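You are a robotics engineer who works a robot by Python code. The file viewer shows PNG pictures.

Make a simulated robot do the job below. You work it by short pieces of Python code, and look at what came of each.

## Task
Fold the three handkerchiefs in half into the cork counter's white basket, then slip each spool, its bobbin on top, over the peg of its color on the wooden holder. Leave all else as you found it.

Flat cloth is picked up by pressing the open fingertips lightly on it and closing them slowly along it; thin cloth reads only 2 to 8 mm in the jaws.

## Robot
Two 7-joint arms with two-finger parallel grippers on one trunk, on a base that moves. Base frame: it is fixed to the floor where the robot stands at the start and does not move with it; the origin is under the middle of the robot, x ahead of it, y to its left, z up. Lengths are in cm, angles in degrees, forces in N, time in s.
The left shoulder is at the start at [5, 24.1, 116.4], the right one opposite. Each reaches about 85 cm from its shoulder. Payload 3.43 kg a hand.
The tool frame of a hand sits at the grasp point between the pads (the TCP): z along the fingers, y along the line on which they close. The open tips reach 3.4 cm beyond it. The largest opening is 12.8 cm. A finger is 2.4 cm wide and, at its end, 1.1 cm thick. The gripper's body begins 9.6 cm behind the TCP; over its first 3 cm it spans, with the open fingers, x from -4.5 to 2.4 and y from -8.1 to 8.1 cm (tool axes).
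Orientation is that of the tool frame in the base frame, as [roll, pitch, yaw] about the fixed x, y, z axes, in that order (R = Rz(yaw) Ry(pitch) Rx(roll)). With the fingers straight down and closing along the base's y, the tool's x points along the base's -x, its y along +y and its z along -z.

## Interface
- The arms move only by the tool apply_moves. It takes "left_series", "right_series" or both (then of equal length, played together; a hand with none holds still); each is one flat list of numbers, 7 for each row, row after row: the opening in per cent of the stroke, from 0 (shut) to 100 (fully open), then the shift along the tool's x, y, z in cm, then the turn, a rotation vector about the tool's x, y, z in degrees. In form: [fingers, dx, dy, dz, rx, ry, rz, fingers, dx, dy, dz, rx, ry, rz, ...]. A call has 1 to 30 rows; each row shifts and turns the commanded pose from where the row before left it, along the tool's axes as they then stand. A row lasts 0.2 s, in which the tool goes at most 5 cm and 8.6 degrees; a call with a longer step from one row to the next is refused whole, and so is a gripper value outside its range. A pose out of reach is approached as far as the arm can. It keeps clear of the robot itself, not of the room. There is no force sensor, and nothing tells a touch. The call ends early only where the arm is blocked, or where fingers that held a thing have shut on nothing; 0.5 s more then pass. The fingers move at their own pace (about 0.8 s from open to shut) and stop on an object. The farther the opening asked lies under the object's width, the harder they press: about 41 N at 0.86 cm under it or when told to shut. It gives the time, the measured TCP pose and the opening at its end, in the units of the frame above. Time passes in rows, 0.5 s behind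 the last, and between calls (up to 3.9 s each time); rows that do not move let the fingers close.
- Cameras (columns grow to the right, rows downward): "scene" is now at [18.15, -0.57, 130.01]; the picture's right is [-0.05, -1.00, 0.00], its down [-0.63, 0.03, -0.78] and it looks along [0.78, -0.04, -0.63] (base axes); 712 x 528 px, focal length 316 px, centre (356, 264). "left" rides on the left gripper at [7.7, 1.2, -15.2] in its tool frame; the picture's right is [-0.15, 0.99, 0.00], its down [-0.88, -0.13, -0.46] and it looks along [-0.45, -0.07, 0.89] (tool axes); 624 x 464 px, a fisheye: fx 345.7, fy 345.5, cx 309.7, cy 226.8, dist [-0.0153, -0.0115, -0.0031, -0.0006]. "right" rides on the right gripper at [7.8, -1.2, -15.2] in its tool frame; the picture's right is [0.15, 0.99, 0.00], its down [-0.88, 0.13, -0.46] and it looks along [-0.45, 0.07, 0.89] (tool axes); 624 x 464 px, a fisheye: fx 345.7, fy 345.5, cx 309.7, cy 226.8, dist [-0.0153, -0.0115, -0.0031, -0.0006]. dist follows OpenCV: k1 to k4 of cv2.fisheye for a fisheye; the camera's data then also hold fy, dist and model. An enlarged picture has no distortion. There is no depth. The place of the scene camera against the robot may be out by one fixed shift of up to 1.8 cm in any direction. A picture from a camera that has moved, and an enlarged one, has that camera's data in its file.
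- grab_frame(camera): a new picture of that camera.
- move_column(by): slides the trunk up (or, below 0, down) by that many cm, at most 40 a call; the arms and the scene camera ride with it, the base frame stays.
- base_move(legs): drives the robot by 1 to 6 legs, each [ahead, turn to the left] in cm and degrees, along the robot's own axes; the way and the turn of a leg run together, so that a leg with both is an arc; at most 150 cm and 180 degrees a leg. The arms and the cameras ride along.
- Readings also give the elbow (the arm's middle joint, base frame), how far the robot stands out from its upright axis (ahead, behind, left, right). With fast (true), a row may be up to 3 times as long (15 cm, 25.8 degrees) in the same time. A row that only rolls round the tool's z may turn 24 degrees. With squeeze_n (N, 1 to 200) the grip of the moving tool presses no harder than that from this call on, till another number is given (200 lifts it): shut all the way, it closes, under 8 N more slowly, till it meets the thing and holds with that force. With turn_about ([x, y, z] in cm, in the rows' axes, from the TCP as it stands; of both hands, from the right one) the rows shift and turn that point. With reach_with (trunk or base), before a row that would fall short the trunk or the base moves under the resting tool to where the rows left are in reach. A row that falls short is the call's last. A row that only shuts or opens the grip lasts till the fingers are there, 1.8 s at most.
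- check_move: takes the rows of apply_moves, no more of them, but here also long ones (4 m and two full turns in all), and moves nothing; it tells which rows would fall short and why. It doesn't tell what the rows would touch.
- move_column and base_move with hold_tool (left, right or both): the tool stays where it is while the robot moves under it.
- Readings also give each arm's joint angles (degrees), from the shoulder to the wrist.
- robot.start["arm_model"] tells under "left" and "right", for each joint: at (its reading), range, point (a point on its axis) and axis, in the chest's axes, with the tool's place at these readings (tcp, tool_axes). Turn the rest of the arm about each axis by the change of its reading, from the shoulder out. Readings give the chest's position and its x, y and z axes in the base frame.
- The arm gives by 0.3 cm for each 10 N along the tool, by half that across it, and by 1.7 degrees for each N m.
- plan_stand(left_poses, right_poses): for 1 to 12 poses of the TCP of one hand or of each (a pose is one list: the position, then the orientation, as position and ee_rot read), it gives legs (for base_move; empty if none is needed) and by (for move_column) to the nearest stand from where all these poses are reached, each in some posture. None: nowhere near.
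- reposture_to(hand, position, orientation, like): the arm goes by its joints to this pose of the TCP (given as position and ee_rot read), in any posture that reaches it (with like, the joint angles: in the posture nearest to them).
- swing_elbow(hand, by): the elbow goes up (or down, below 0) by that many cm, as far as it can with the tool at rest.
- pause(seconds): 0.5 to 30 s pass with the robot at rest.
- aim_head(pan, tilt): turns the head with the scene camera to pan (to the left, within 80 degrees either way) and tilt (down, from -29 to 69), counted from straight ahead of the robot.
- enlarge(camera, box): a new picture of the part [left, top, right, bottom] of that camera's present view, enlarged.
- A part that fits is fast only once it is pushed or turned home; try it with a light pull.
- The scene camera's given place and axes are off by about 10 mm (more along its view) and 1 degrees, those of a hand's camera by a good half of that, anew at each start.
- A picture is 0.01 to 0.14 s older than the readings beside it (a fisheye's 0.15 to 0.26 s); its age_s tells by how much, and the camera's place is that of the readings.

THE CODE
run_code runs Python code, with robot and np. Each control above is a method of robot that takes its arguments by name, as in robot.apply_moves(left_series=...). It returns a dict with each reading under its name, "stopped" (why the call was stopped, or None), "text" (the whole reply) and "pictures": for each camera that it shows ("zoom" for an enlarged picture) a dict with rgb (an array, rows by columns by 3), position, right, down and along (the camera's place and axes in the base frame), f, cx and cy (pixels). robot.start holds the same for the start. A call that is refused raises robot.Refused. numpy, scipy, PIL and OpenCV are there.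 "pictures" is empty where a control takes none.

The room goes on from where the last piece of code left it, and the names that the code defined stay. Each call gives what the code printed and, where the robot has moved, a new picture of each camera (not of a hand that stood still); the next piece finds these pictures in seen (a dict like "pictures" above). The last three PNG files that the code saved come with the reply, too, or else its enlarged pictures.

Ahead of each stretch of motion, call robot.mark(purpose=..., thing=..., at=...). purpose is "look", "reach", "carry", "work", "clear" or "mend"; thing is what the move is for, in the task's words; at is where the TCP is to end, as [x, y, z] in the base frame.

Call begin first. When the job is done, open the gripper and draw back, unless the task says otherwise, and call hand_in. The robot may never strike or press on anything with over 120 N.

Request:
begin()

```text
The code runs in /workdir/runs/start0.
clock: 0.0
left_position: [40.15, 18.21, 107.17]
left_ee_rot: [-180.0, 0.1, -180.0]
left_width: 12.79
left_joint angles: [113.4, 44.8, -91.5, 109.7, -69.2, 98.4, -113.7]
left_elbow: [26.5, 44.5, 125.7]
right_position: [34.14, -14.94, 101.71]
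right_ee_rot: [180.0, 0.0, -180.0]
right_width: 12.79
right_joint angles: [100.9, 43.8, -83.3, 124.8, -75.3, 97.0, -97.6]
right_elbow: [28.3, -44.1, 121.1]
trunk travel left (down, up): [-33.5, 6.6]
robot x, y, heading: [-0.01, 0.11, -0.1]
stands out: [45.0, 28.0, 50.0, 50.0]
chest position: [0.0, -0.0, 116.42]
chest axes: [[1.0, 0.0, 0.0], [0.0, 1.0, 0.0], [0.0, 0.0, 1.0]]
head pan, tilt: [-2.9, 38.9]
at 0 s; pictures: scene, right, left
```

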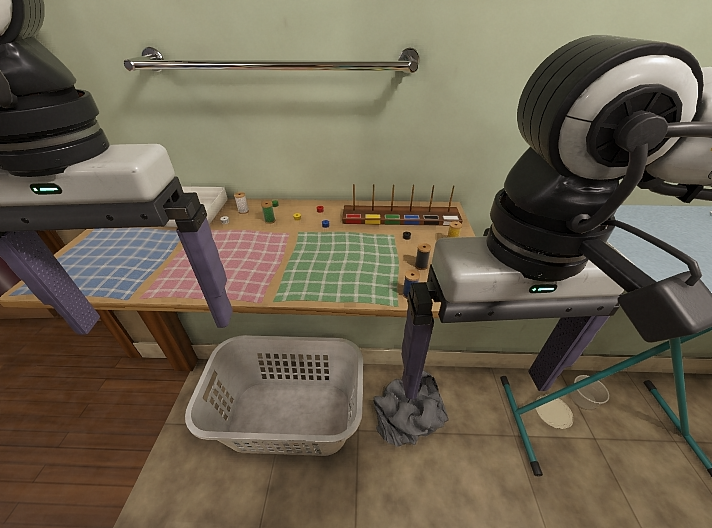

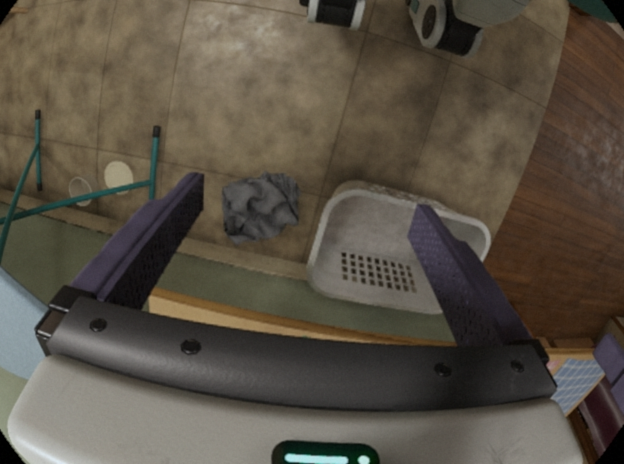

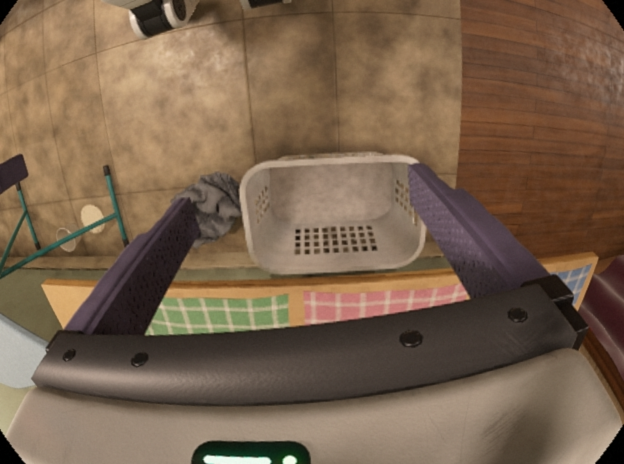

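```python
import json
print({k:(v if k not in('pictures','text') else '...') for k,v in robot.start.items()})
for k,v in robot.start['pictures'].items():
    print(k,{a:(b if a!='rgb' else b.shape) for a,b in v.items()})
from PIL import Image
def save(p,name):
    Image.fromarray(np.asarray(p['rgb']).astype('uint8')).save(name)
z1=robot.enlarge(camera='scene',box=[320,170,480,290])['pictures']['zoom']; save(z1,'z1.png')
z2=robot.enlarge(camera='scene',box=[180,160,340,280])['pictures']['zoom']; save(z2,'z2.png')
z3=robot.enlarge(camera='scene',box=[0,150,240,330])['pictures']['zoom']; save(z3,'z3.png')
print({a:(b if a!='rgb' else b.shape) for a,b in z1.items()})
```

```text
{'stopped': None, 'text': '...', 'clock': 0.0, 'left_position': [40.15, 18.21, 107.17], 'left_ee_rot': [-180.0, 0.1, -180.0], 'left_width': 12.79, 'left_joint angles': [113.4, 44.8, -91.5, 109.7, -69.2, 98.4, -113.7], 'left_elbow': [26.5, 44.5, 125.7], 'right_position': [34.14, -14.94, 101.71], 'right_ee_rot': [180.0, 0.0, -180.0], 'right_width': 12.79, 'right_joint angles': [100.9, 43.8, -83.3, 124.8, -75.3, 97.0, -97.6], 'right_elbow': [28.3, -44.1, 121.1], 'trunk travel left (down, up)': [-33.5, 6.6], 'robot x, y, heading': [-0.01, 0.11, -0.1], 'stands out': [45.0, 28.0, 50.0, 50.0], 'chest position': [0.0, -0.0, 116.42], 'chest axes': [[1.0, 0.0, 0.0], [0.0, 1.0, 0.0], [0.0, 0.0, 1.0]], 'head pan, tilt': [-2.9, 38.9], 'pictures': '...', 'arm_model': {'left': {'at': [113.41, 44.8, -91.46, 109.7, -69.19, 98.36, -113.73], 'range': [[-66.0, 170.0], [-23.0, 147.0], [-147.0, 147.0], [2.0, 144.0], [-164.0, 164.0], [-115.0, 115.0], [-172.0, 172.0]], 'point': [[5.0, 17.68, 0.0], [5.0, 24.12, 0.0], [11.06, 30.67, 2.62], [26.5, 44.54, 9.25], [31.99, 36.7, 11.36], [40.12, 18.23, 14.35], [40.13, 18.22, 8.85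]], 'axis': [[0.0, -1.0, 0.0], [-0.3974, 0.0, 0.9177], [-0.6511, -0.7047, -0.282], [0.3808, 0.0181, -0.9245], [-0.3986, 0.9054, -0.1465], [0.9152, 0.403, 0.0005], [-0.0009, 0.0008, 1.0]], 'slides': [False, False, False, False, False, False, False], 'tcp': [40.15, 18.21, -9.25], 'tool_axes': [[-1.0, -0.0006, -0.0009], [-0.0006, 1.0, -0.0008], [0.0009, -0.0008, -1.0]]}, 'right': {'at': [100.88, 43.82, -83.32, 124.81, -75.34, 97.0, -97.63], 'range': [[-66.0, 170.0], [-23.0, 147.0], [-147.0, 147.0], [2.0, 144.0], [-164.0, 164.0], [-115.0, 115.0], [-172.0, 172.0]], 'point': [[5.0, -17.67, 0.0], [5.0, -24.11, 0.0], [11.59, -30.55, 1.27], [28.27, -44.14, 4.71], [31.45, -35.02, 6.39], [34.14, -14.95, 8.89], [34.14, -14.95, 3.39]], 'axis': [[0.0, -1.0, 0.0], [0.1888, 0.0, -0.982], [0.7086, -0.6923, 0.1362], [-0.2665, -0.0839, 0.9602], [0.1319, 0.9837, 0.1226], [-0.9911, 0.1329, 0.0001], [0.0, 0.0007, -1.0]], 'slides': [False, False, False, False, False, False, False], 'tcp': [34.14, -14.94, -14.71], 'tool_axes': [[-1.0, 0.0002, 0.0], [0.0002, 1.0, 0.0007], [0.0, 0.0007, -1.0]]}}}
scene {'position': array([ 18.15,  -0.57, 130.01]), 'right': array([-0.0509, -0.9987,  0.    ]), 'down': array([-0.6265,  0.0319, -0.7788]), 'along': array([ 0.7778, -0.0396, -0.6273]), 'f': 316.4, 'cx': 356.0, 'cy': 264.0, 'age_s': 0.04, 'rgb': (528, 712, 3)}
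right {'position': array([ 26.44, -16.09, 116.89]), 'right': array([-0.1455,  0.9893,  0.001 ]), 'down': array([0.8803, 0.129 , 0.4565]), 'along': array([ 0.4515,  0.0673, -0.8897]), 'f': 345.7, 'cx': 309.7, 'cy': 226.8, 'fy': 345.5, 'dist': array([-0.0153, -0.0115, -0.0031, -0.0006]), 'model': 'fisheye', 'age_s': 0.252, 'rgb': (464, 624, 3)}
left {'position': array([ 32.33,  19.38, 122.32]), 'right': array([ 1.465e-01,  9.892e-01, -4.000e-04]), 'down': array([ 0.8797, -0.1301,  0.4574]), 'along': array([ 0.4524, -0.0673, -0.8892]), 'f': 345.7, 'cx': 309.7, 'cy': 226.8, 'fy': 345.5, 'dist': array([-0.0153, -0.0115, -0.0031, -0.0006]), 'model': 'fisheye', 'age_s': 0.218, 'rgb': (464, 624, 3)}
{'position': array([ 18.15,  -0.57, 130.01]), 'right': array([-0.0509, -0.9987,  0.    ]), 'down': array([-0.6265,  0.0319, -0.7788]), 'along': array([ 0.7778, -0.0396, -0.6273]), 'f': 1392.3, 'cx': 162.4, 'cy': 413.6, 'age_s': 0.04, 'rgb': (528, 712, 3)}
at 0 s; pictures: z1.png, z2.png, z3.png
```

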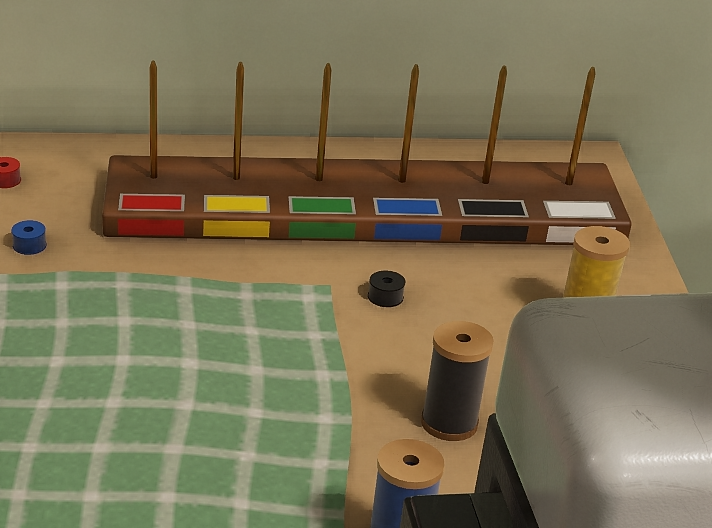

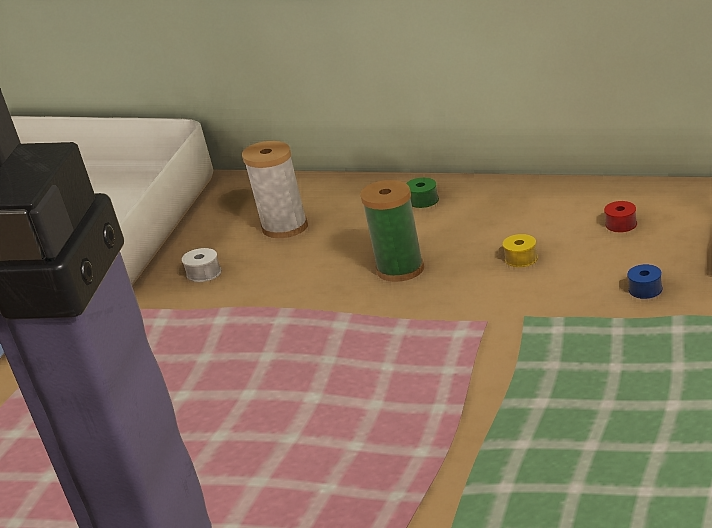

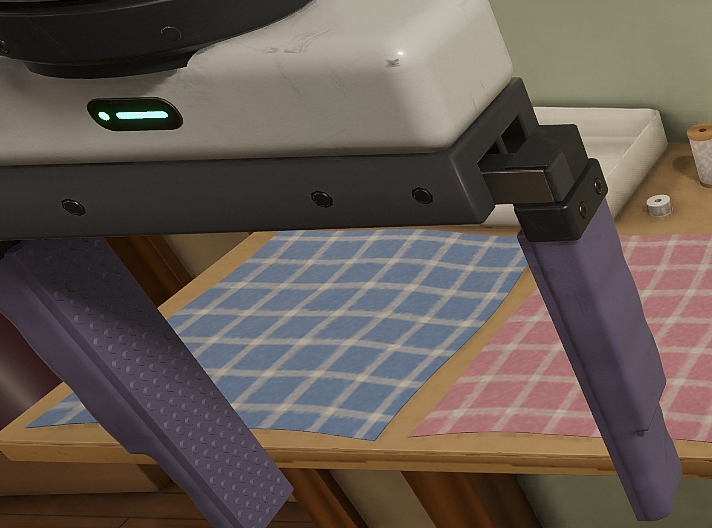

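```python
import cv2
from scipy.spatial.transform import Rotation as Rot
np.set_printoptions(precision=2,suppress=True,linewidth=150)
def camR(p): return np.stack([p['right'],p['down'],p['along']],1).astype(float)
def ray(p,u,v):
    if p.get('model')=='fisheye':
        x=(u-p['cx'])/p['f']; y=(v-p['cy'])/p['fy']; td=np.hypot(x,y); t=td; k=p['dist']
        for i in range(20):
            t=td/(1+k[0]*t**2+k[1]*t**4+k[2]*t**6+k[3]*t**8)
        d=np.array([x/td*np.sin(t),y/td*np.sin(t),np.cos(t)]) if td>1e-9 else np.array([0,0,1.])
    else:
        d=np.array([(u-p['cx'])/p['f'],(v-p['cy'])/p['f'],1.])
    d=camR(p)@d
    return np.array(p['position'],float),d/np.linalg.norm(d)
def proj(p,P):
    c=np.linalg.solve(camR(p),np.array(P,float)-p['position'])
    if p.get('model')=='fisheye':
        r=np.hypot(c[0],c[1]); t=np.arctan2(r,c[2]); k=p['dist']
        td=t*(1+k[0]*t**2+k[1]*t**4+k[2]*t**6+k[3]*t**8)
        return np.array([p['cx']+p['f']*td*c[0]/r,p['cy']+p['fy']*td*c[1]/r])
    return np.array([p['cx']+p['f']*c[0]/c[2],p['cy']+p['f']*c[1]/c[2]])
def onz(p,u,v,z):
    o,d=ray(p,u,v); return o+d*(z-o[2])/d[2]
def tri(rs):
    A=np.zeros((3,3));b=np.zeros(3)
    for o,d in rs:
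        M=np.eye(3)-np.outer(d,d);A+=M;b+=M@o
    P=np.linalg.solve(A,b)
    return P,[round(float(np.linalg.norm(np.cross(P-o,d))),2) for o,d in rs]
S0=robot.start['pictures']['scene'];L0=robot.start['pictures']['left'];R0=robot.start['pictures']['right']
z4=robot.enlarge(camera='scene',box=[220,250,420,330])['pictures']['zoom']; save(z4,'z1.png')
z5=robot.enlarge(camera='left',box=[130,230,370,350])['pictures']['zoom']; save(z5,'z2.png')
z6=robot.enlarge(camera='right',box=[440,290,624,440])['pictures']['zoom']; save(z6,'z3.png')
print(tri([ray(S0,273,301),ray(L0,289,294)]))
print(tri([ray(S0,262,301),ray(L0,304,291)]))
```

```text
(array([59.23, 12.64, 88.25]), [0.49, 0.49])
(array([58.94, 14.57, 88.51]), [0.59, 0.59])
at 0 s; pictures: z1.png, z2.png, z3.png
```

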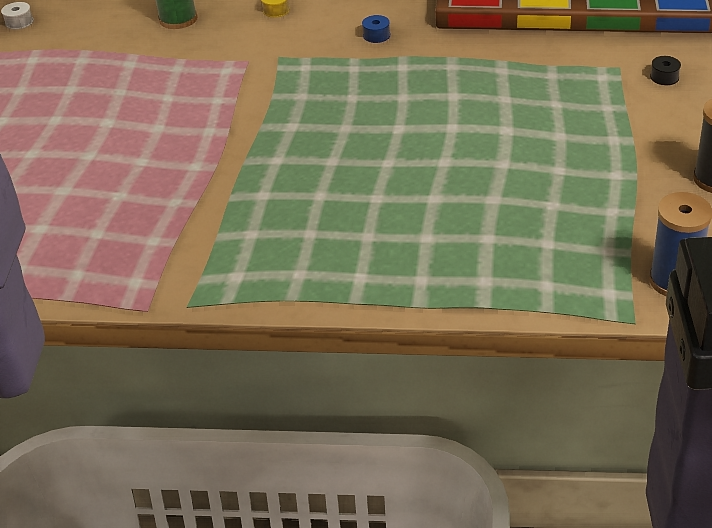

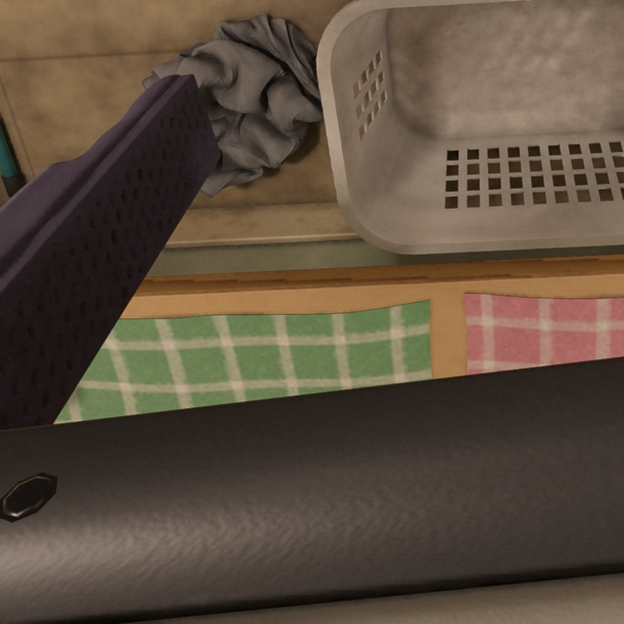

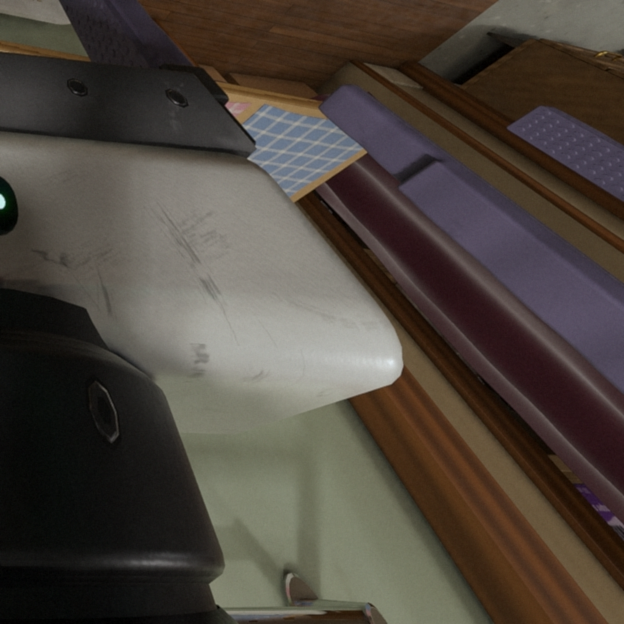

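```python
print(tri([ray(z4,188,307),ray(z5,430,300)]))
print(tri([ray(z4,148,311),ray(z5,464,293)]))
print(tri([ray(z3,376,440),ray(z6,263,104)]))
print(tri([ray(z3,26,427),ray(z6,363,149)]))
print('table corner right', tri([ray(L0,43,281),ray(R0,152,292)]))
for Z in (88,):
  print('Z',Z)
  for n,p,u,v in [('gFL',z4,188,307),('gFR',z4,635,322),('gBR',z4,621,68),('gBL',z4,279,58),('pFR',z4,148,311),('pBR',z4,248,62),('pFL',z3,408,436),('bFR',z3,376,440),('bFL',z3,26,427),('bBL',z3,279,231),
    ('edge',z4,188,324),('edge',z4,640,338),('edgeL',z3,0,443),('tableBR',z1,620,142),('tableB',z2,215,170),
    ('holderFL',z1,105,236),('holderFR',z1,630,245),('blackbob',z1,386,295),('bluebob',z1,30,244),('blackspool',z1,450,422),
    ('whitesp',z2,285,226),('greensp',z2,400,267),('whitebob',z2,202,272),('greenbob',z2,424,199),('yelbob',z2,520,257),('redbob',z2,620,223),('basketBR',z2,214,168),('basket side',z2,135,280)]:
    print(n,onz(p,u,v,Z))
for u,v in [(186,425),(330,458),(363,345),(230,338)]:
    print('laundry', [onz(S0,u,v,z) for z in (25,30)])
print(tri([ray(S0,364,345),ray(L0,248,265)]))
```

```text
(array([59.19, 12.64, 88.17]), [0.37, 0.37])
(array([58.85, 14.57, 88.34]), [0.36, 0.36])
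(array([67.34, 44.85, 82.28]), [0.25, 0.25])
(array([77.96, 78.14, 78.35]), [2.43, 2.43])
table corner right (array([ 55.32, -32.46,  84.48]), [0.09, 0.09])
Z 88
gFL [59.85 12.65 88.  ]
gFR [ 57.62 -10.28  88.  ]
gBR [ 80.82 -12.95  88.  ]
gBL [83.22 10.08 88.  ]
pFR [59.67 14.66 88.  ]
pBR [82.83 12.12 88.  ]
pFL [62.02 37.67 88.  ]
bFR [61.76 39.51 88.  ]
bFL [64.1  62.55 88.  ]
bBL [87.28 60.07 88.  ]
edge [58.64 12.46 88.  ]
edge [ 56.52 -10.36  88.  ]
edgeL [62.69 63.04 88.  ]
tableBR [ 96.21 -33.63  88.  ]
tableB [101.72  31.67  88.  ]
holderFL [86.57 -0.77 88.  ]
holderFR [ 84.09 -30.43  88.  ]
blackbob [ 79.78 -15.75  88.  ]
bluebob [85.92  3.49 88.  ]
blackspool [ 68.9 -16.9  88. ]
whitesp [94.11 25.51 88.  ]
greensp [88.94 17.78 88.  ]
whitebob [88.96 29.09 88.  ]
greenbob [97.11 17.59 88.  ]
yelbob [89.72 10.94 88.  ]
redbob [93.45  5.24 88.  ]
basketBR [102.    31.81  88.  ]
basket side [88.27 32.68 88.  ]
laundry [array([68.04, 52.08, 25.  ]), array([65.67, 49.57, 30.  ])]
laundry [array([55.96,  5.33, 25.  ]), array([54.16,  5.04, 30.  ])]
laundry [array([96.43, -7.37, 25.  ]), array([92.71, -7.05, 30.  ])]
laundry [array([102.68,  46.86,  25.  ]), array([98.65, 44.6 , 30.  ])]
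(array([84.28, -6.48, 40.37]), [0.58, 0.58])
at 0 s; pictures: none, as the robot has not moved
```

```python
a=robot.enlarge(camera='scene',box=[170,320,400,480])['pictures']['zoom']; save(a,'z1.png')
b=robot.enlarge(camera='left',box=[220,120,450,290])['pictures']['zoom']; save(b,'z2.png')
c=robot.enlarge(camera='right',box=[280,0,540,120])['pictures']['zoom']; save(c,'z3.png')
for u,v in [(336,26),(310,22),(362,26),(455,54),(480,48),(430,50)]:
    print('wheel R',onz(R0,u,v,0),onz(R0,u,v,7))
for u,v in [(135,35),(160,33),(190,22),(265,8)]:
    print('wheel L',onz(L0,u,v,0),onz(L0,u,v,7))
print('laundry FR',tri([ray(S0,338,452),ray(L0,248,168),ray(R0,335,188)]))
print('laundry FL',tri([ray(S0,188,428),ray(R0,490,232)]))
for u,v in [(127,65),(413,67)]:
    o,d=ray(S0,u,v); print('rail',[o+d*(x-o[0])/d[0] for x in (90,95)])
for u,v in [(152,56),(409,60)]:
    o,d=ray(S0,u,v); print('rail mount',[o+d*(x-o[0])/d[0] for x in (98,103)])
```

```text
wheel R [12.15 -9.46  0.  ] [13.01 -9.86  7.  ]
wheel R [ 12.12 -17.98   0.  ] [ 12.98 -17.87   7.  ]
wheel R [10.51 -1.09  0.  ] [11.46 -1.99  7.  ]
wheel R [12.   32.68  0.  ] [12.86 29.76  7.  ]
wheel R [ 6.69 41.98 -0.  ] [ 7.87 38.5   7.  ]
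wheel R [13.23 23.26  0.  ] [14.02 20.91  7.  ]
wheel L [  5.98 -42.21   0.  ] [  7.49 -38.68   7.  ]
wheel L [  8.73 -31.83   0.  ] [ 10.08 -28.9    7.  ]
wheel L [  8.15 -19.68   0.  ] [  9.53 -17.45   7.  ]
wheel L [9.67 7.35 0.  ] [10.97  8.04  7.  ]
laundry FR (array([58.3 , -1.29, 27.1 ]), [4.41, 1.59, 2.91])
laundry FL (array([66.68, 51.  , 24.94]), [0.36, 0.36])
rail [array([ 90.  ,  38.85, 121.84]), array([ 95.  ,  41.6 , 121.27])]
rail [array([ 90.  , -15.41, 121.18]), array([ 95.  , -16.45, 120.57])]
rail mount [array([ 98.  ,  37.53, 122.48]), array([103.  ,  39.92, 122.01])]
rail mount [array([ 98.  , -16.05, 121.49]), array([103.  , -17.02, 120.96])]
at 0 s; pictures: z1.png, z2.png, z3.png
```

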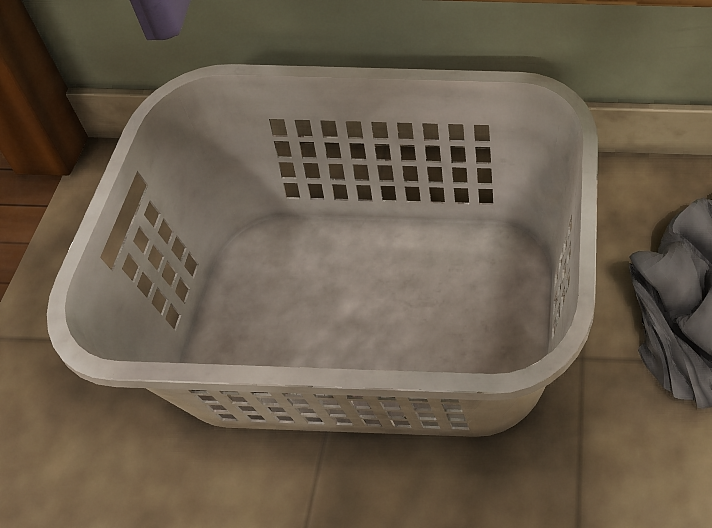

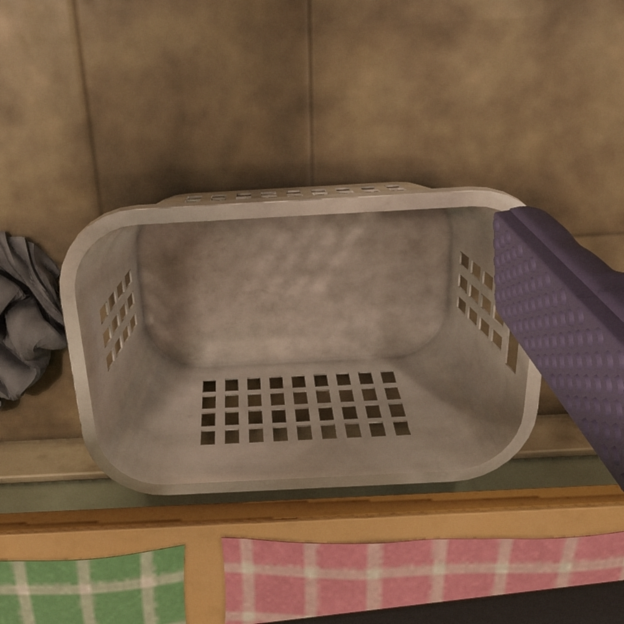

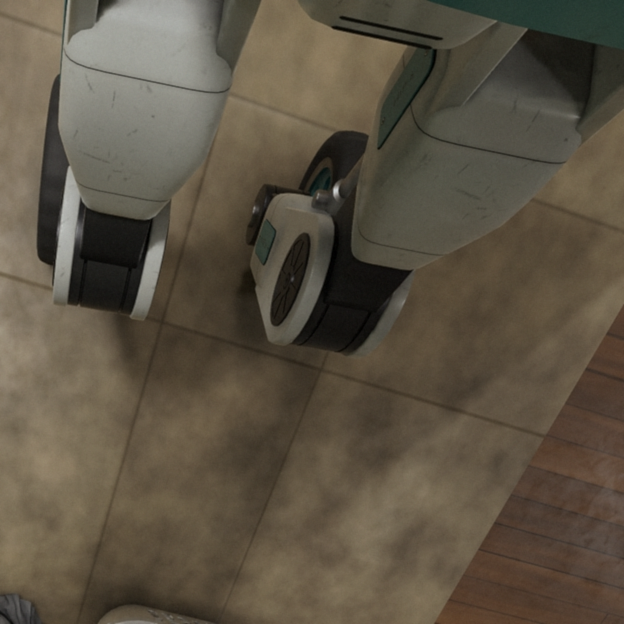

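```python
from scipy.optimize import least_squares
print('hole',tri([ray(a,277,127),ray(b,402,428)]),tri([ray(a,483,132),ray(b,208,437)]))
print('frontrim',onz(a,300,390,27),onz(b,320,200,27),onz(a,300,390,30),onz(b,320,200,30))
print('knee',tri([ray(R0,336,26),ray(L0,163,30)]))
AM=robot.start['arm_model']
def fk(h,q,allj=False):
    m=AM[h]; T=np.eye(4); pts=[]
    for i in range(7):
        ax=np.array(m['axis'][i]);ax/=np.linalg.norm(ax); p=np.array(m['point'][i])
        pts.append(T[:3,:3]@p+T[:3,3])
        R=Rot.from_rotvec(ax*np.radians(q[i]-m['at'][i])).as_matrix()
        A=np.eye(4);A[:3,:3]=R;A[:3,3]=p-R@p;T=T@A
    P=T[:3,:3]@np.array(m['tcp'])+T[:3,3]; R=T[:3,:3]@np.array(m['tool_axes']).T
    return (P,R,pts) if allj else (P,R)
for h in AM:
    p=np.array(AM[h]['point']);print(h,np.linalg.norm(p[3]-p[1]),np.linalg.norm(p[5]-p[3]),np.linalg.norm(np.array(AM[h]['tcp'])-p[5]))
def ik(h,P,R,q0,w=0.003):
    lo,hi=np.array(AM[h]['range']).T
    q0=np.clip(q0,lo+2.1,hi-2.1)
    def f(q):
        p,r=fk(h,q); return np.r_[p-P,np.degrees(Rot.from_matrix(r@R.T).as_rotvec())*0.3,w*(q-q0)]
    s=least_squares(f,q0,bounds=(lo+2,hi-2)); return s.x,np.linalg.norm(s.fun[:6])
import inspect
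print([m for m in dir(robot) if not m.startswith('_')])
```

```text
hole (array([89.54, 31.46, 30.41]), [0.02, 0.02]) (array([88.74,  7.15, 28.41]), [0.24, 0.24])
frontrim [61.04 24.59 27.  ] [60.42 24.58 27.  ] [59.79 23.85 30.  ] [59.53 24.42 30.  ]
knee (array([ 17.36, -11.98,  45.44]), [0.35, 0.35])
left 31.061051173455155 30.062110704340103 23.60002754235681
right 31.06248380281268 30.06634996137709 23.600002118643975
['Refused', 'start']
at 0 s; pictures: none, as the robot has not moved
```

```python
ST={}
def upd(r):
    global ST
    for k,v in r.items():
        if k not in('pictures','text'): ST[k]=v
    return r
upd(robot.start)
def brief(r):
    print('stopped',r.get('stopped'),'| t',r.get('clock'))
    for h in('left','right'):
        if h+'_position' in r: print(h,r[h+'_position'],r[h+'_ee_rot'],'w',r[h+'_width'],'q',r.get(h+'_joint angles'),'elb',r.get(h+'_elbow'))
    print('base',r.get('robot x, y, heading'),'chest',r.get('chest position'))
robot.mark(purpose='reach',thing='handkerchiefs',at=[73,34,100])
r=upd(robot.base_move(legs=[[0,60],[28,0],[23.3,-65.3]])); print(r['text'])
```

```text
clock: 11.6
left_position: [72.97, 52.01, 107.17]
left_ee_rot: [-180.0, 0.1, 178.5]
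left_width: 12.79
left_joint angles: [113.3, 44.8, -91.4, 109.6, -69.2, 98.4, -113.7]
left_elbow: [60.0, 78.7, 125.6]
right_position: [66.05, 19.04, 101.71]
right_ee_rot: [180.0, 0.0, 178.4]
right_width: 12.79
right_joint angles: [100.8, 43.8, -83.2, 124.8, -75.4, 97.1, -97.6]
right_elbow: [59.4, -10.0, 121.1]
trunk travel left (down, up): [-33.5, 6.6]
robot x, y, heading: [32.07, 35.07, -1.5]
stands out: [45.0, 28.0, 50.0, 50.0]
chest position: [32.32, 34.9, 116.42]
chest axes: [[0.9996, -0.0271, 0.0], [0.0271, 0.9996, 0.0], [0.0, 0.0, 1.0]]
head pan, tilt: [-2.9, 38.9]
stopped in leg 3: the robot was blocked (the scanner: something stands in the base's way); the commanded pose is now the measured one
at 12 s; pictures: scene, right, left
```

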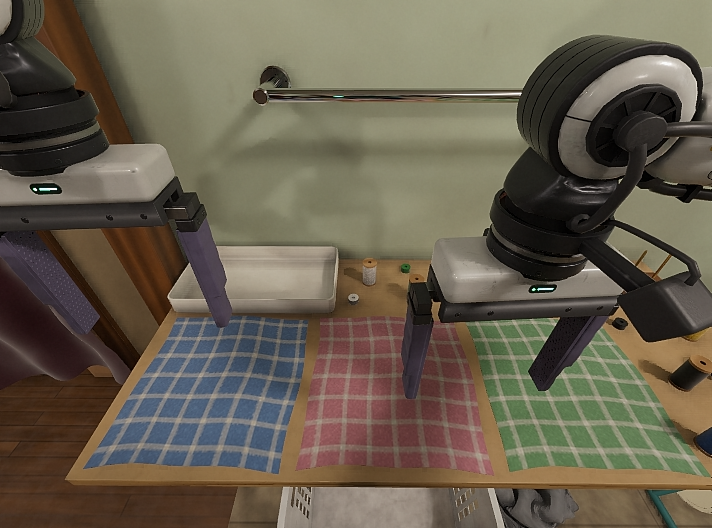

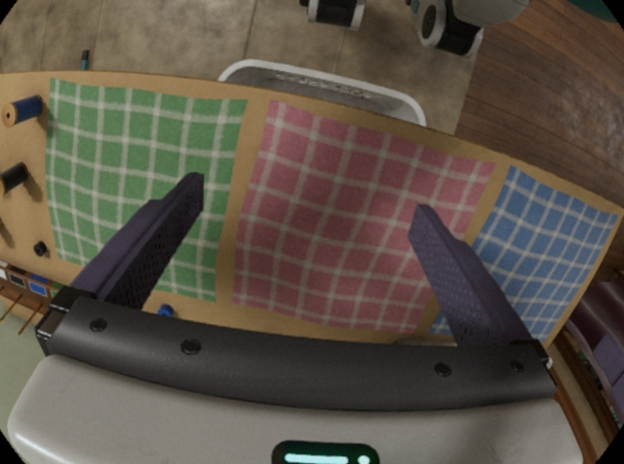

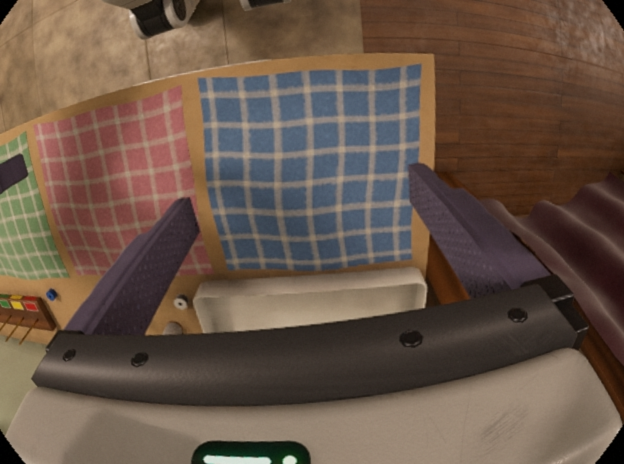

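```python
S1,L1,R1=seen['scene'],seen['left'],seen['right']
ST1=dict(ST)
def zoom(cam,box,name=None):
    p=robot.enlarge(camera=cam,box=list(box))['pictures']['zoom']
    if name: save(p,name)
    return p
zb=zoom('scene',[160,210,380,340],'z1.png')
zl=zoom('left',[170,40,450,340],'z2.png')
zr=zoom('right',[200,80,520,350],'z3.png')
```

```text
at 12 s; pictures: z1.png, z2.png, z3.png
```

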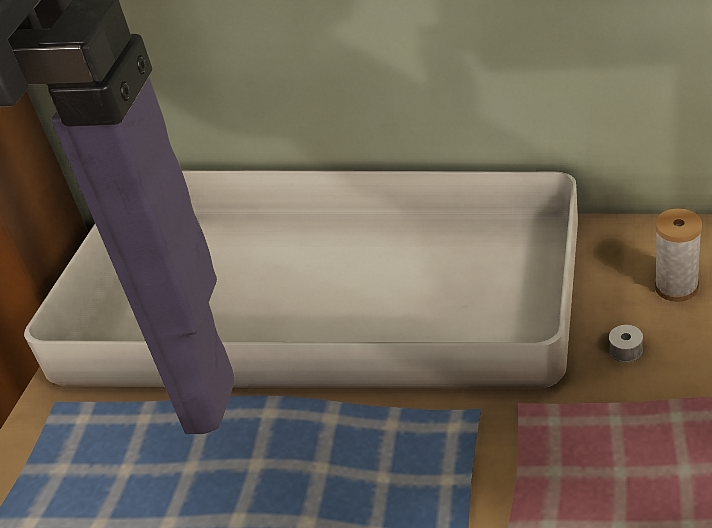

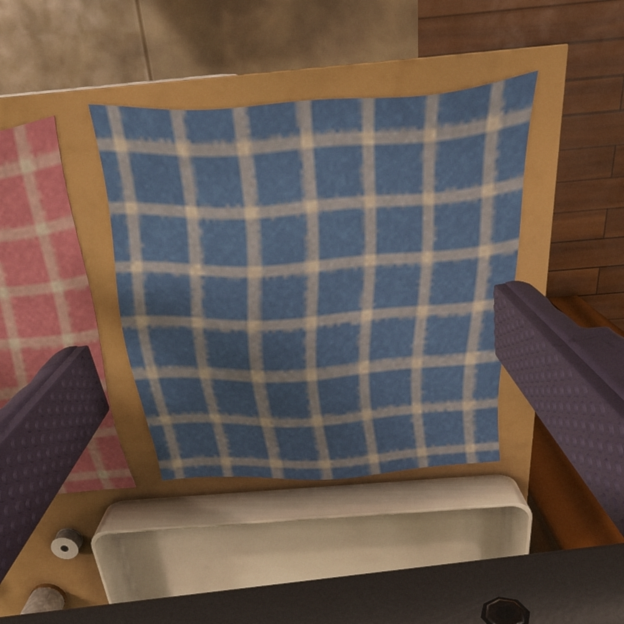

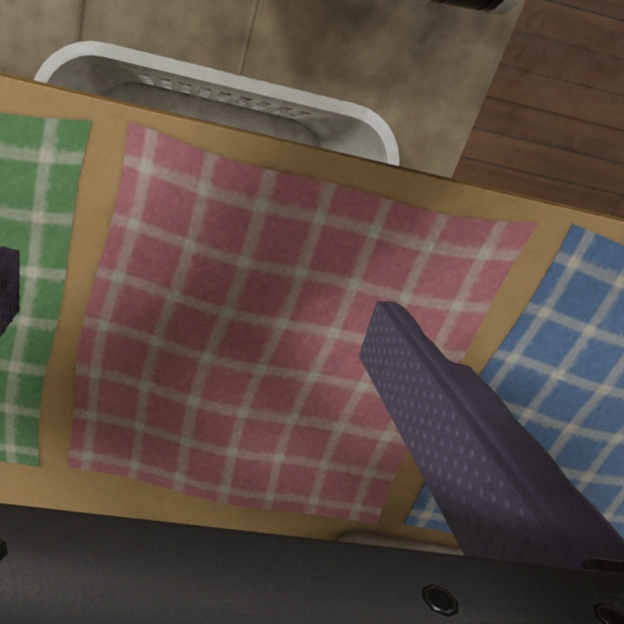

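```python
def projN(p,P):
    P=np.asarray(P,float); c=(P-p['position'])@np.linalg.inv(camR(p)).T
    if p.get('model')=='fisheye':
        r=np.hypot(c[...,0],c[...,1])+1e-12; t=np.arctan2(r,c[...,2]); k=p['dist']
        td=t*(1+k[0]*t**2+k[1]*t**4+k[2]*t**6+k[3]*t**8)
        return np.stack([p['cx']+p['f']*td*c[...,0]/r,p['cy']+p['fy']*td*c[...,1]/r],-1)
    zc=np.where(c[...,2]>1e-3,c[...,2],1e-3)
    return np.stack([p['cx']+p['f']*c[...,0]/zc,p['cy']+p['f']*c[...,1]/zc],-1)
def ortho(p,Z,x0,x1,y0,y1,s=10):
    # image up = +x, left = +y
    xs=x1-np.arange(int((x1-x0)*s))/s; ys=y1-np.arange(int((y1-y0)*s))/s
    X,Y=np.meshgrid(xs,ys,indexing='ij'); uv=projN(p,np.stack([X,Y,np.full_like(X,Z)],-1)).astype('float32')
    return cv2.remap(np.asarray(p['rgb']).astype('uint8'),uv[...,0],uv[...,1],cv2.INTER_CUBIC)
def grid(im,x0,x1,y0,y1,s=10,step=5):
    im=im.copy()
    for x in range(int(np.ceil(x0/step))*step,int(x1)+1,step):
        r=int(round((x1-x)*s)); cv2.line(im,(0,r),(8,r),(255,255,0),1); cv2.putText(im,str(x),(10,r+4),0,0.4,(255,255,0),1)
        for y in range(int(np.ceil(y0/step))*step,int(y1)+1,step):
            cv2.circle(im,(int(round((y1-y)*s)),r),1,(255,255,0),-1)
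    for y in range(int(np.ceil(y0/step))*step,int(y1)+1,step):
        c_=int(round((y1-y)*s)); cv2.putText(im,str(y),(c_-8,12),0,0.4,(255,255,0),1)
    return im
B=(52,108,-35,70)
ims=[ortho(p,88,*B) for p in (S1,L1,R1)]
for i,im in enumerate(ims): Image.fromarray(grid(im,*B)).save(f'z{i+1}.png')
```

```text
at 12 s; pictures: z1.png, z2.png, z3.png
```

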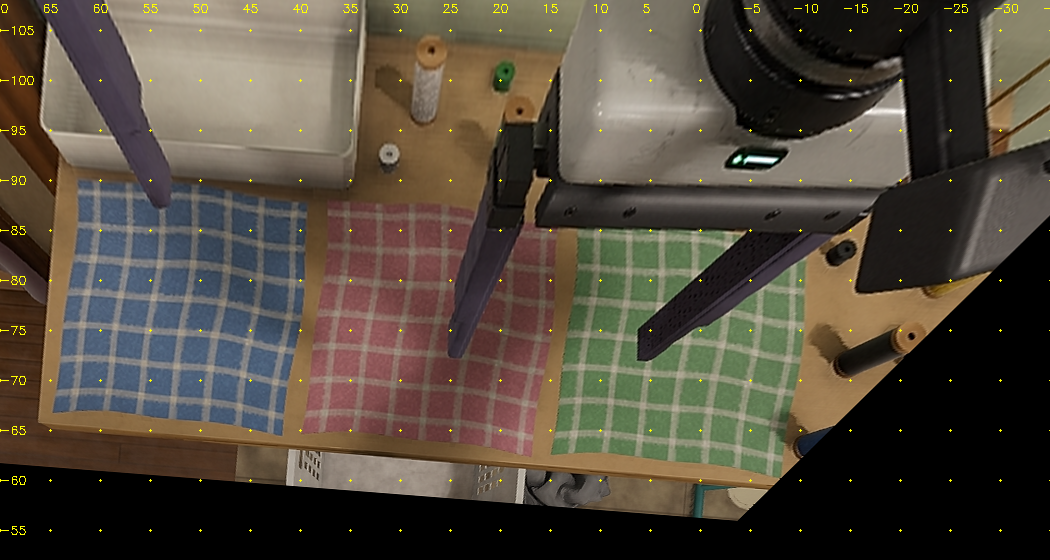

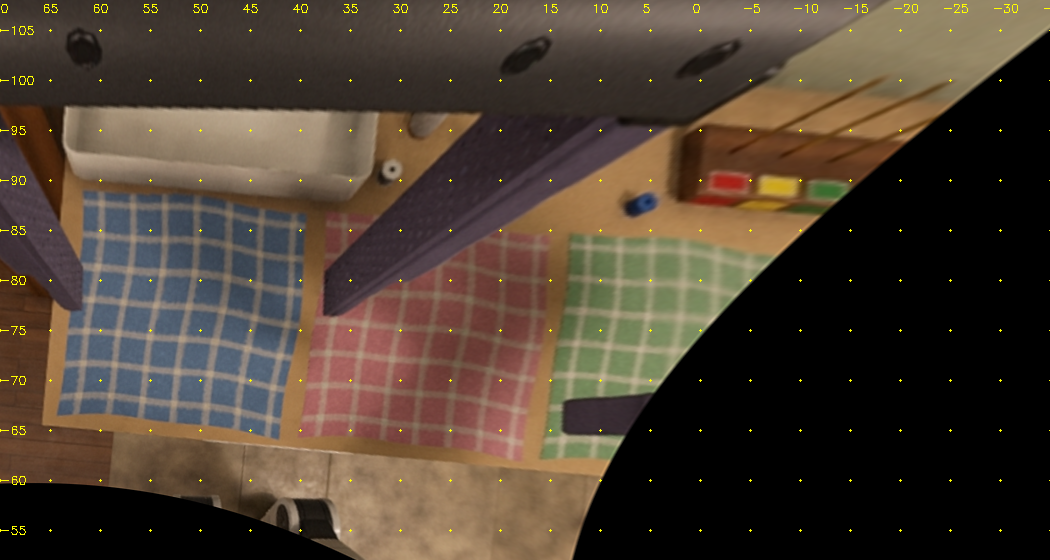

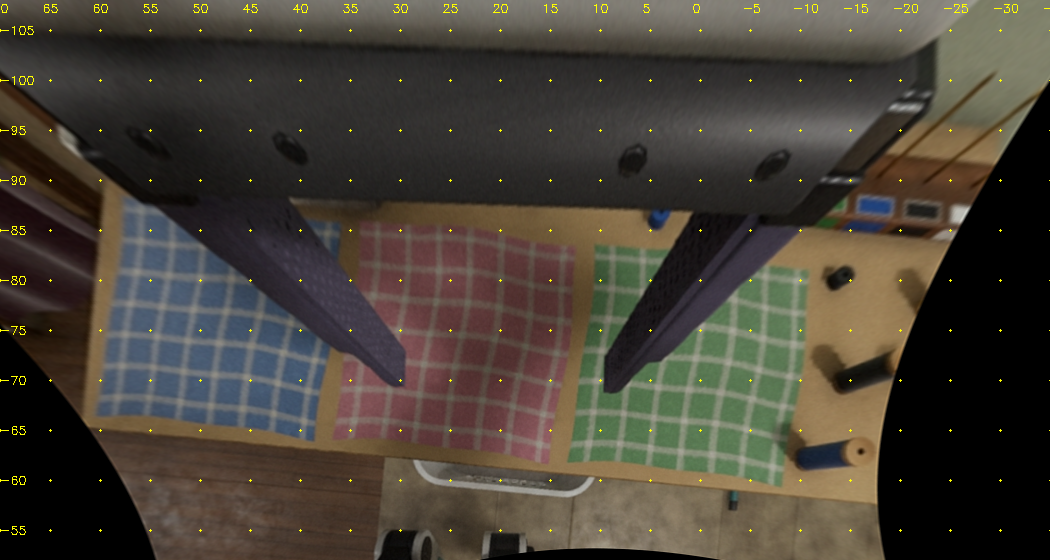

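```python
def Rof(st,h): return Rot.from_euler('xyz',st[h+'_ee_rot'],degrees=True).as_matrix()
def Pof(st,h): return np.array(st[h+'_position'],float)
tz={}
tz['l1']=zoom('left',[150,165,230,245]); tz['l2']=zoom('left',[385,140,465,220])
tz['r1']=zoom('right',[145,150,225,230]); tz['r2']=zoom('right',[385,185,465,265])
def mark(p,pts,col=(255,0,0),r=3):
    im=np.asarray(p['rgb']).astype('uint8').copy()
    for P in pts:
        u,v=proj(p,P); cv2.circle(im,(int(round(u)),int(round(v))),r,col,1)
    return im
def tips(st,h,w=None,hw=1.2):
    w=st[h+'_width'] if w is None else w
    return [Pof(st,h)+Rof(st,h)@np.array([sx*hw,sy*w/2,3.4]) for sx in(-1,1) for sy in(-1,1)]
def bright(im,g=0.6): return (255*(np.asarray(im)/255.)**g).astype('uint8')
Image.fromarray(np.hstack([bright(mark(tz[k],tips(ST,'left'))) for k in('l1','l2')])).save('z1.png')
Image.fromarray(np.hstack([bright(mark(tz[k],tips(ST,'right'))) for k in('r1','r2')])).save('z2.png')
zs=zoom('scene',[380,290,620,420],'z3.png')
print([tz[k]['rgb'].shape for k in tz])
```

```text
[(624, 624, 3), (624, 624, 3), (624, 624, 3), (624, 624, 3)]
at 12 s; pictures: z1.png, z2.png, z3.png
```

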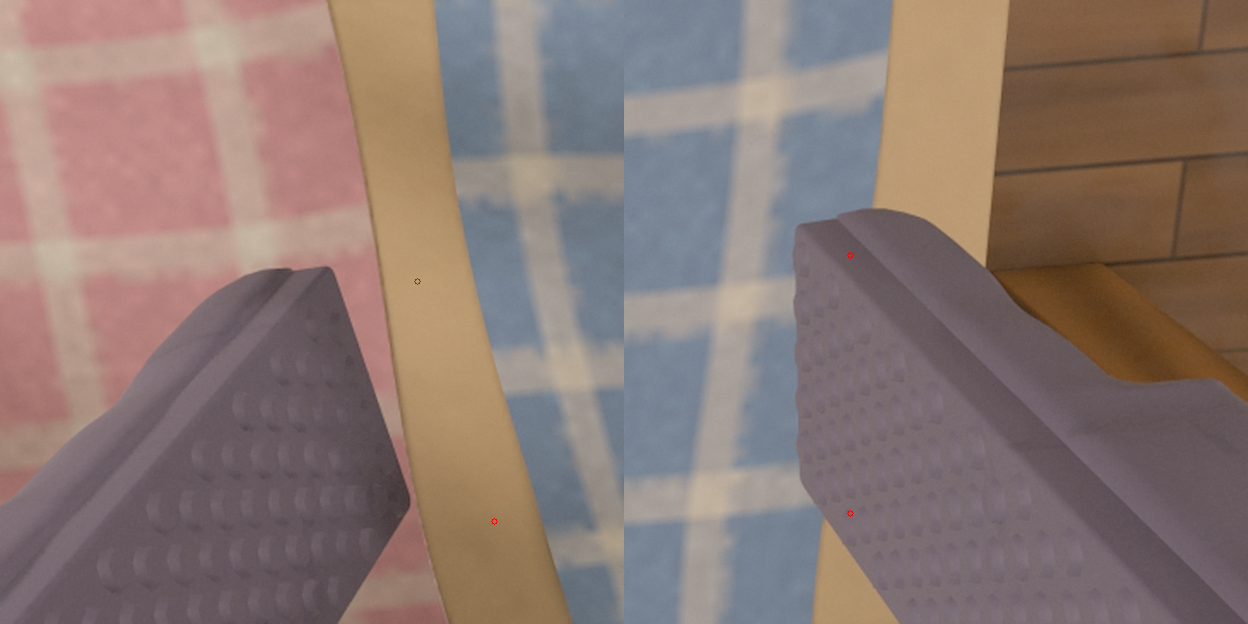

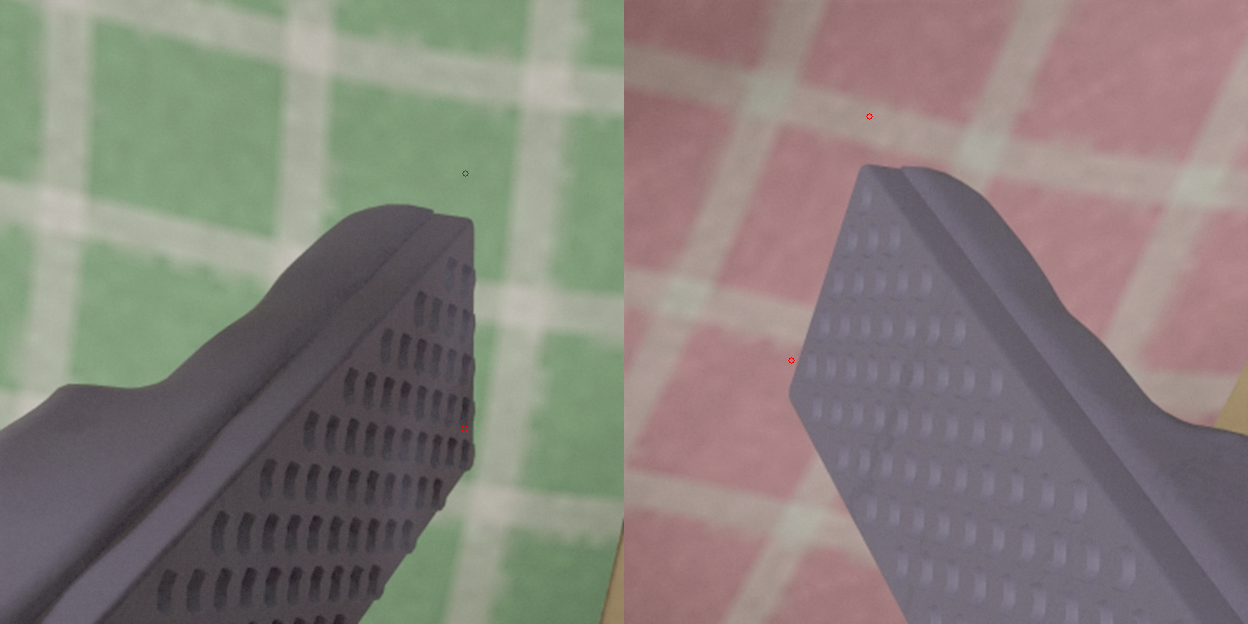

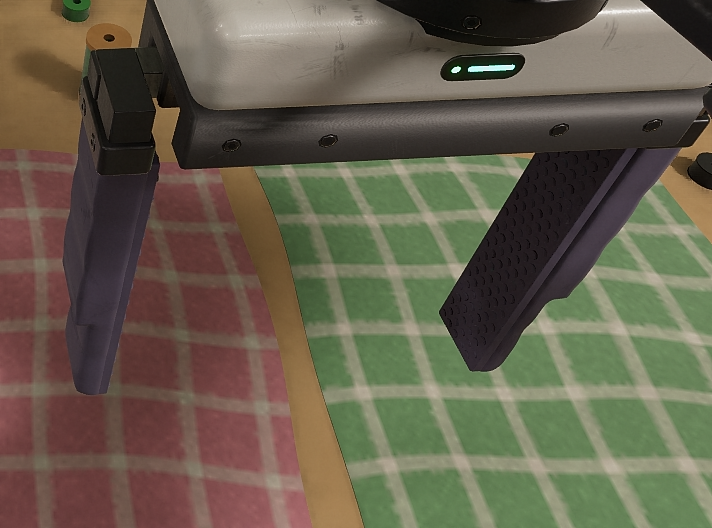

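```python
def tag(p,cam,st,main=None):
    p['cam']=cam; p['st']=dict(st)
    if cam=='scene':
        m=main if main is not None else p
        p['F']=camR(m)
    else: p['F']=Rof(st,cam)
    return p
ST0={k:v for k,v in robot.start.items() if k not in('pictures','text')}
tag(S0,'scene',ST0);tag(L0,'left',ST0);tag(R0,'right',ST0)
for p in (z1,z2,z3,z4): tag(p,'scene',ST0,S0)
tag(z5,'left',ST0)
tag(S1,'scene',ST1);tag(L1,'left',ST1);tag(R1,'right',ST1)
tag(zb,'scene',ST1,S1);tag(zs,'scene',ST1,S1);tag(zl,'left',ST1);tag(zr,'right',ST1)
for k in tz: tag(tz[k],'left' if k[0]=='l' else 'right',ST1)
COR={c:np.zeros(6) for c in('scene','left','right')}   # dt (cm), drot (deg) in F
def cor(p,C=None):
    c=(C or COR)[p['cam']]; F=p['F']; q=dict(p)
    dR=Rot.from_rotvec(F@np.radians(c[3:])).as_matrix()
    q['position']=np.array(p['position'])+F@c[:3]
    for k in('right','down','along'): q[k]=dR@p[k]
    return q
# known points: (picture, world point, pixel, sigma px)
KN=[]
def tipobs(p,h,sx,sy,uv,sig,w=None):
    st=p['st']; w=st[h+'_width'] if w is None else w
    KN.append((p,h,sx,sy*w/2,np.array(uv,float),sig))
tipobs(tz['l1'],'left',1,-1,(331,265),4);tipobs(tz['l1'],'left',-1,-1,(412,501),4)
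tipobs(tz['l2'],'left',1,1,(796-624,223),4);tipobs(tz['l2'],'left',-1,1,(799-624,479),4)
tipobs(tz['r1'],'right',1,-1,(473,218),4);tipobs(tz['r1'],'right',-1,-1,(471,470),4)
tipobs(tz['r2'],'right',1,1,(862-624,163),4);tipobs(tz['r2'],'right',-1,1,(788-624,397),4)
tipobs(zs,'right',-1,-1,(439,314),3);tipobs(zs,'right',1,-1,(470,370),3);tipobs(zs,'right',1,1,(108,393),3)
tipobs(zb,'left',1,-1,(184,434),3)
def o2p(p,c_,r_,Z=88,B=(52,108,-35,70),s=10): return proj(p,[B[1]-r_/s,B[3]-c_/s,Z])
OB={}
for p,d in [(S1,dict(bFL=(52,411),bFR=(283,436),bBR=(307,204),bBL=(79,181),pFL=(303,432),pFR=(531,457),pBL=(328,202),gFL=(551,452),gFR=(781,477))),
 (L1,dict(bFL=(57,414),bFR=(279,438),bBR=(306,213),bBL=(83,192),pFL=(300,436),pFR=(521,460),pBL=(327,213),pBR=(551,235),gFL=(540,457),gBL=(570,234))),
 (R1,dict(bFL=(97,415),bFR=(314,440),pFL=(333,437),pFR=(549,463),pBR=(576,247),pBL=(360,223),gFL=(567,461),gFR=(782,486),gBR=(808,270),gBL=(595,245)))]:
    for n,(c_,r_) in d.items(): OB.setdefault(n,[]).append((p,o2p(p,c_,r_),1.5))
for n,p,u,v in [('gFL',z4,188,307),('gFR',z4,635,322),('gBR',z4,621,68),('gBL',z4,279,58),('pFR',z4,148,311),('pBR',z4,248,62),('pFL',z3,408,436),('bFR',z3,376,440),('bFL',z3,26,427),('gFL',z5,430,300),('pFR',z5,464,293)]:
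    OB[n].append((p,np.array([u,v],float),3))
def BA(OB,Z0=85,verbose=True,fixZ=None):
    names=[n for n in OB if len(OB[n])>1]
    P0=np.array([onz(cor(OB[n][0][0]),*OB[n][0][1],Z0)[:2] for n in names])
    pics={};
    for i,n in enumerate(names):
        for p,uv,s in OB[n]: pics.setdefault(id(p),[p,[],[],[]]); e=pics[id(p)]; e[1].append(i);e[2].append(uv);e[3].append(s)
    def un(x): return {c:x[6*i:6*i+6] for i,c in enumerate(('scene','left','right'))},x[18],x[19],x[20:].reshape(-1,2)
    def f(x):
        C,Z,hw,P=un(x); r=[]
        for p,i,uv,s in pics.values():
            r.append(((projN(cor(p,C),np.c_[P[i],np.full(len(i),Z)])-np.array(uv))/np.array(s)[:,None]).ravel())
        for p,h,sx,y,uv,s in KN:
            r.append((proj(cor(p,C),Pof(p['st'],h)+Rof(p['st'],h)@np.array([sx*hw,y,3.4]))-uv)/s)
        r.append(C['scene']/np.array([1,1,1.2,1,1,1]));r.append(C['left']/0.5);r.append(C['right']/0.5);r.append([(hw-1.2)/0.05])
        if fixZ: r.append([(Z-fixZ[0])/fixZ[1]])
        return np.concatenate(r)
    s=least_squares(f,np.r_[COR['scene'],COR['left'],COR['right'],Z0,1.2,P0.ravel()],loss='soft_l1')
    C,Z,hw,P=un(s.x); sd=np.sqrt(np.diag(np.linalg.inv(s.jac.T@s.jac)))
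    if verbose: print(C,'\nZ',Z,'hw',hw,'rms',np.sqrt(np.mean(s.fun**2)),'\nsd',sd[:20])
    return C,Z,dict(zip(names,P))
C,ZC,PT=BA(OB); COR=C
print({k:v for k,v in PT.items()})
```

```text
{'scene': array([ 0.79,  1.18, -0.44, -0.29,  0.51,  0.42]), 'left': array([-0.56,  0.46,  0.28, -0.32,  0.3 ,  0.29]), 'right': array([ 0.4 , -0.05,  0.01,  0.09, -0.02, -0.06])} 
Z 83.81971300197524 hw 1.164906192051024 rms 0.41864862594608465 
sd [0.15 0.16 0.11 0.22 0.15 0.12 0.08 0.08 0.06 0.2  0.24 0.13 0.11 0.09 0.07 0.21 0.31 0.15 0.12 0.02]
{'bFL': array([67.21, 66.3 ]), 'bFR': array([64.37, 41.48]), 'bBR': array([89.29, 38.5 ]), 'bBL': array([91.91, 63.15]), 'pFL': array([64.67, 39.3 ]), 'pFR': array([61.79, 14.64]), 'pBL': array([89.29, 36.22]), 'gFL': array([62.1 , 12.53]), 'gFR': array([ 59.2 , -12.25]), 'pBR': array([86.58, 11.54]), 'gBL': array([86.8 ,  9.34]), 'gBR': array([ 84.04, -15.31])}
at 12 s; pictures: none, as the robot has not moved
```

```python
def gray(im):
    g=cv2.cvtColor(im,cv2.COLOR_RGB2GRAY).astype('float32'); return g-cv2.GaussianBlur(g,(0,0),12)
def dense(pics,Z,quads,tagn,n=4,thr=0.75,half=2.6,srch=0.8,s=12):
    out={}
    for qn,(A_,B_,C_,D_) in quads.items():
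        for i,a_ in enumerate(np.linspace(0.1,0.9,n)):
            for j,b_ in enumerate(np.linspace(0.1,0.9,n)):
                c=(A_*(1-a_)+B_*a_)*(1-b_)+(D_*(1-a_)+C_*a_)*b_
                H=half+srch; pa=[]
                for p in pics:
                    cp=cor(p); uv=proj(cp,[c[0],c[1],Z]); hh,ww=p['rgb'].shape[:2]
                    if not(15<uv[0]<ww-15 and 15<uv[1]<hh-15): continue
                    pa.append((p,cp,gray(ortho(cp,Z,c[0]-H,c[0]+H,c[1]-H,c[1]+H,s))))
                k=int(srch*s); best=[]
                for p0,cp0,g0 in pa:
                    ob=[(p0,proj(cp0,[c[0],c[1],Z]),0.7 if p0['f']<400 else 1.5)]
                    for p,cp,g in pa:
                        if p is p0: continue
                        m=cv2.matchTemplate(g,g0[k:-k,k:-k],cv2.TM_CCOEFF_NORMED); _,mx,_,(cx,cy)=cv2.minMaxLoc(m)
                        if mx<thr or cx in(0,m.shape[1]-1) or cy in(0,m.shape[0]-1): continue
                        dx=0.5*(m[cy,cx-1]-m[cy,cx+1])/(m[cy,cx-1]-2*mx+m[cy,cx+1]); dy=0.5*(m[cy-1,cx]-m[cy+1,cx])/(m[cy-1,cx]-2*mx+m[cy+1,cx])
                        ob.append((p,proj(cp,[c[0]-(cy+dy-k)/s,c[1]-(cx+dx-k)/s,Z]),0.7 if p['f']<400 else 1.5))
                    if len(ob)>len(best): best=ob
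                if len(best)>1: out[f'{tagn}{qn}{i}{j}']=best
    return out
QU={c:[PT[c+k] for k in('FL','FR','BR','BL')] for c in 'bpg'}
D1=dense([S1,L1,R1,S0],ZC,QU,'d')
print(len(D1),sum(len(v) for v in D1.values()))
OB2={**OB,**D1}
C,ZC,PT=BA(OB2,ZC); COR=C
B2=(55,112,-38,72)
for i,p in enumerate((S1,L1,S0)): Image.fromarray(grid(ortho(cor(p),ZC,*B2),*B2)).save(f'z{i+1}.png')
print('rim near-right',tri([ray(cor(zb),556,338),ray(cor(zl),95,540)]))
print('rim near-left',tri([ray(cor(zb),29,337),ray(cor(zl),527,510)]))
print('rim far-right',tri([ray(cor(zb),573,175),ray(cor(z2),197,122)]))
```

```text
46 140
{'scene': array([ 0.94,  1.27, -0.32, -0.31,  0.45,  0.42]), 'left': array([-0.53,  0.47,  0.28, -0.27,  0.23,  0.21]), 'right': array([ 0.43, -0.  ,  0.03,  0.22, -0.17, -0.09])} 
Z 83.78443823355913 hw 1.166305276688608 rms 0.3165738540097713 
sd [0.07 0.09 0.06 0.11 0.06 0.06 0.06 0.04 0.05 0.1  0.14 0.07 0.07 0.04 0.05 0.08 0.18 0.07 0.07 0.02]
rim near-right (array([91.24, 33.78, 87.32]), [0.12, 0.12])
rim near-left (array([94.6 , 64.34, 86.75]), [0.1, 0.1])
rim far-right (array([106.16,  32.22,  87.69]), [0.07, 0.07])
at 12 s; pictures: z1.png, z2.png, z3.png
```

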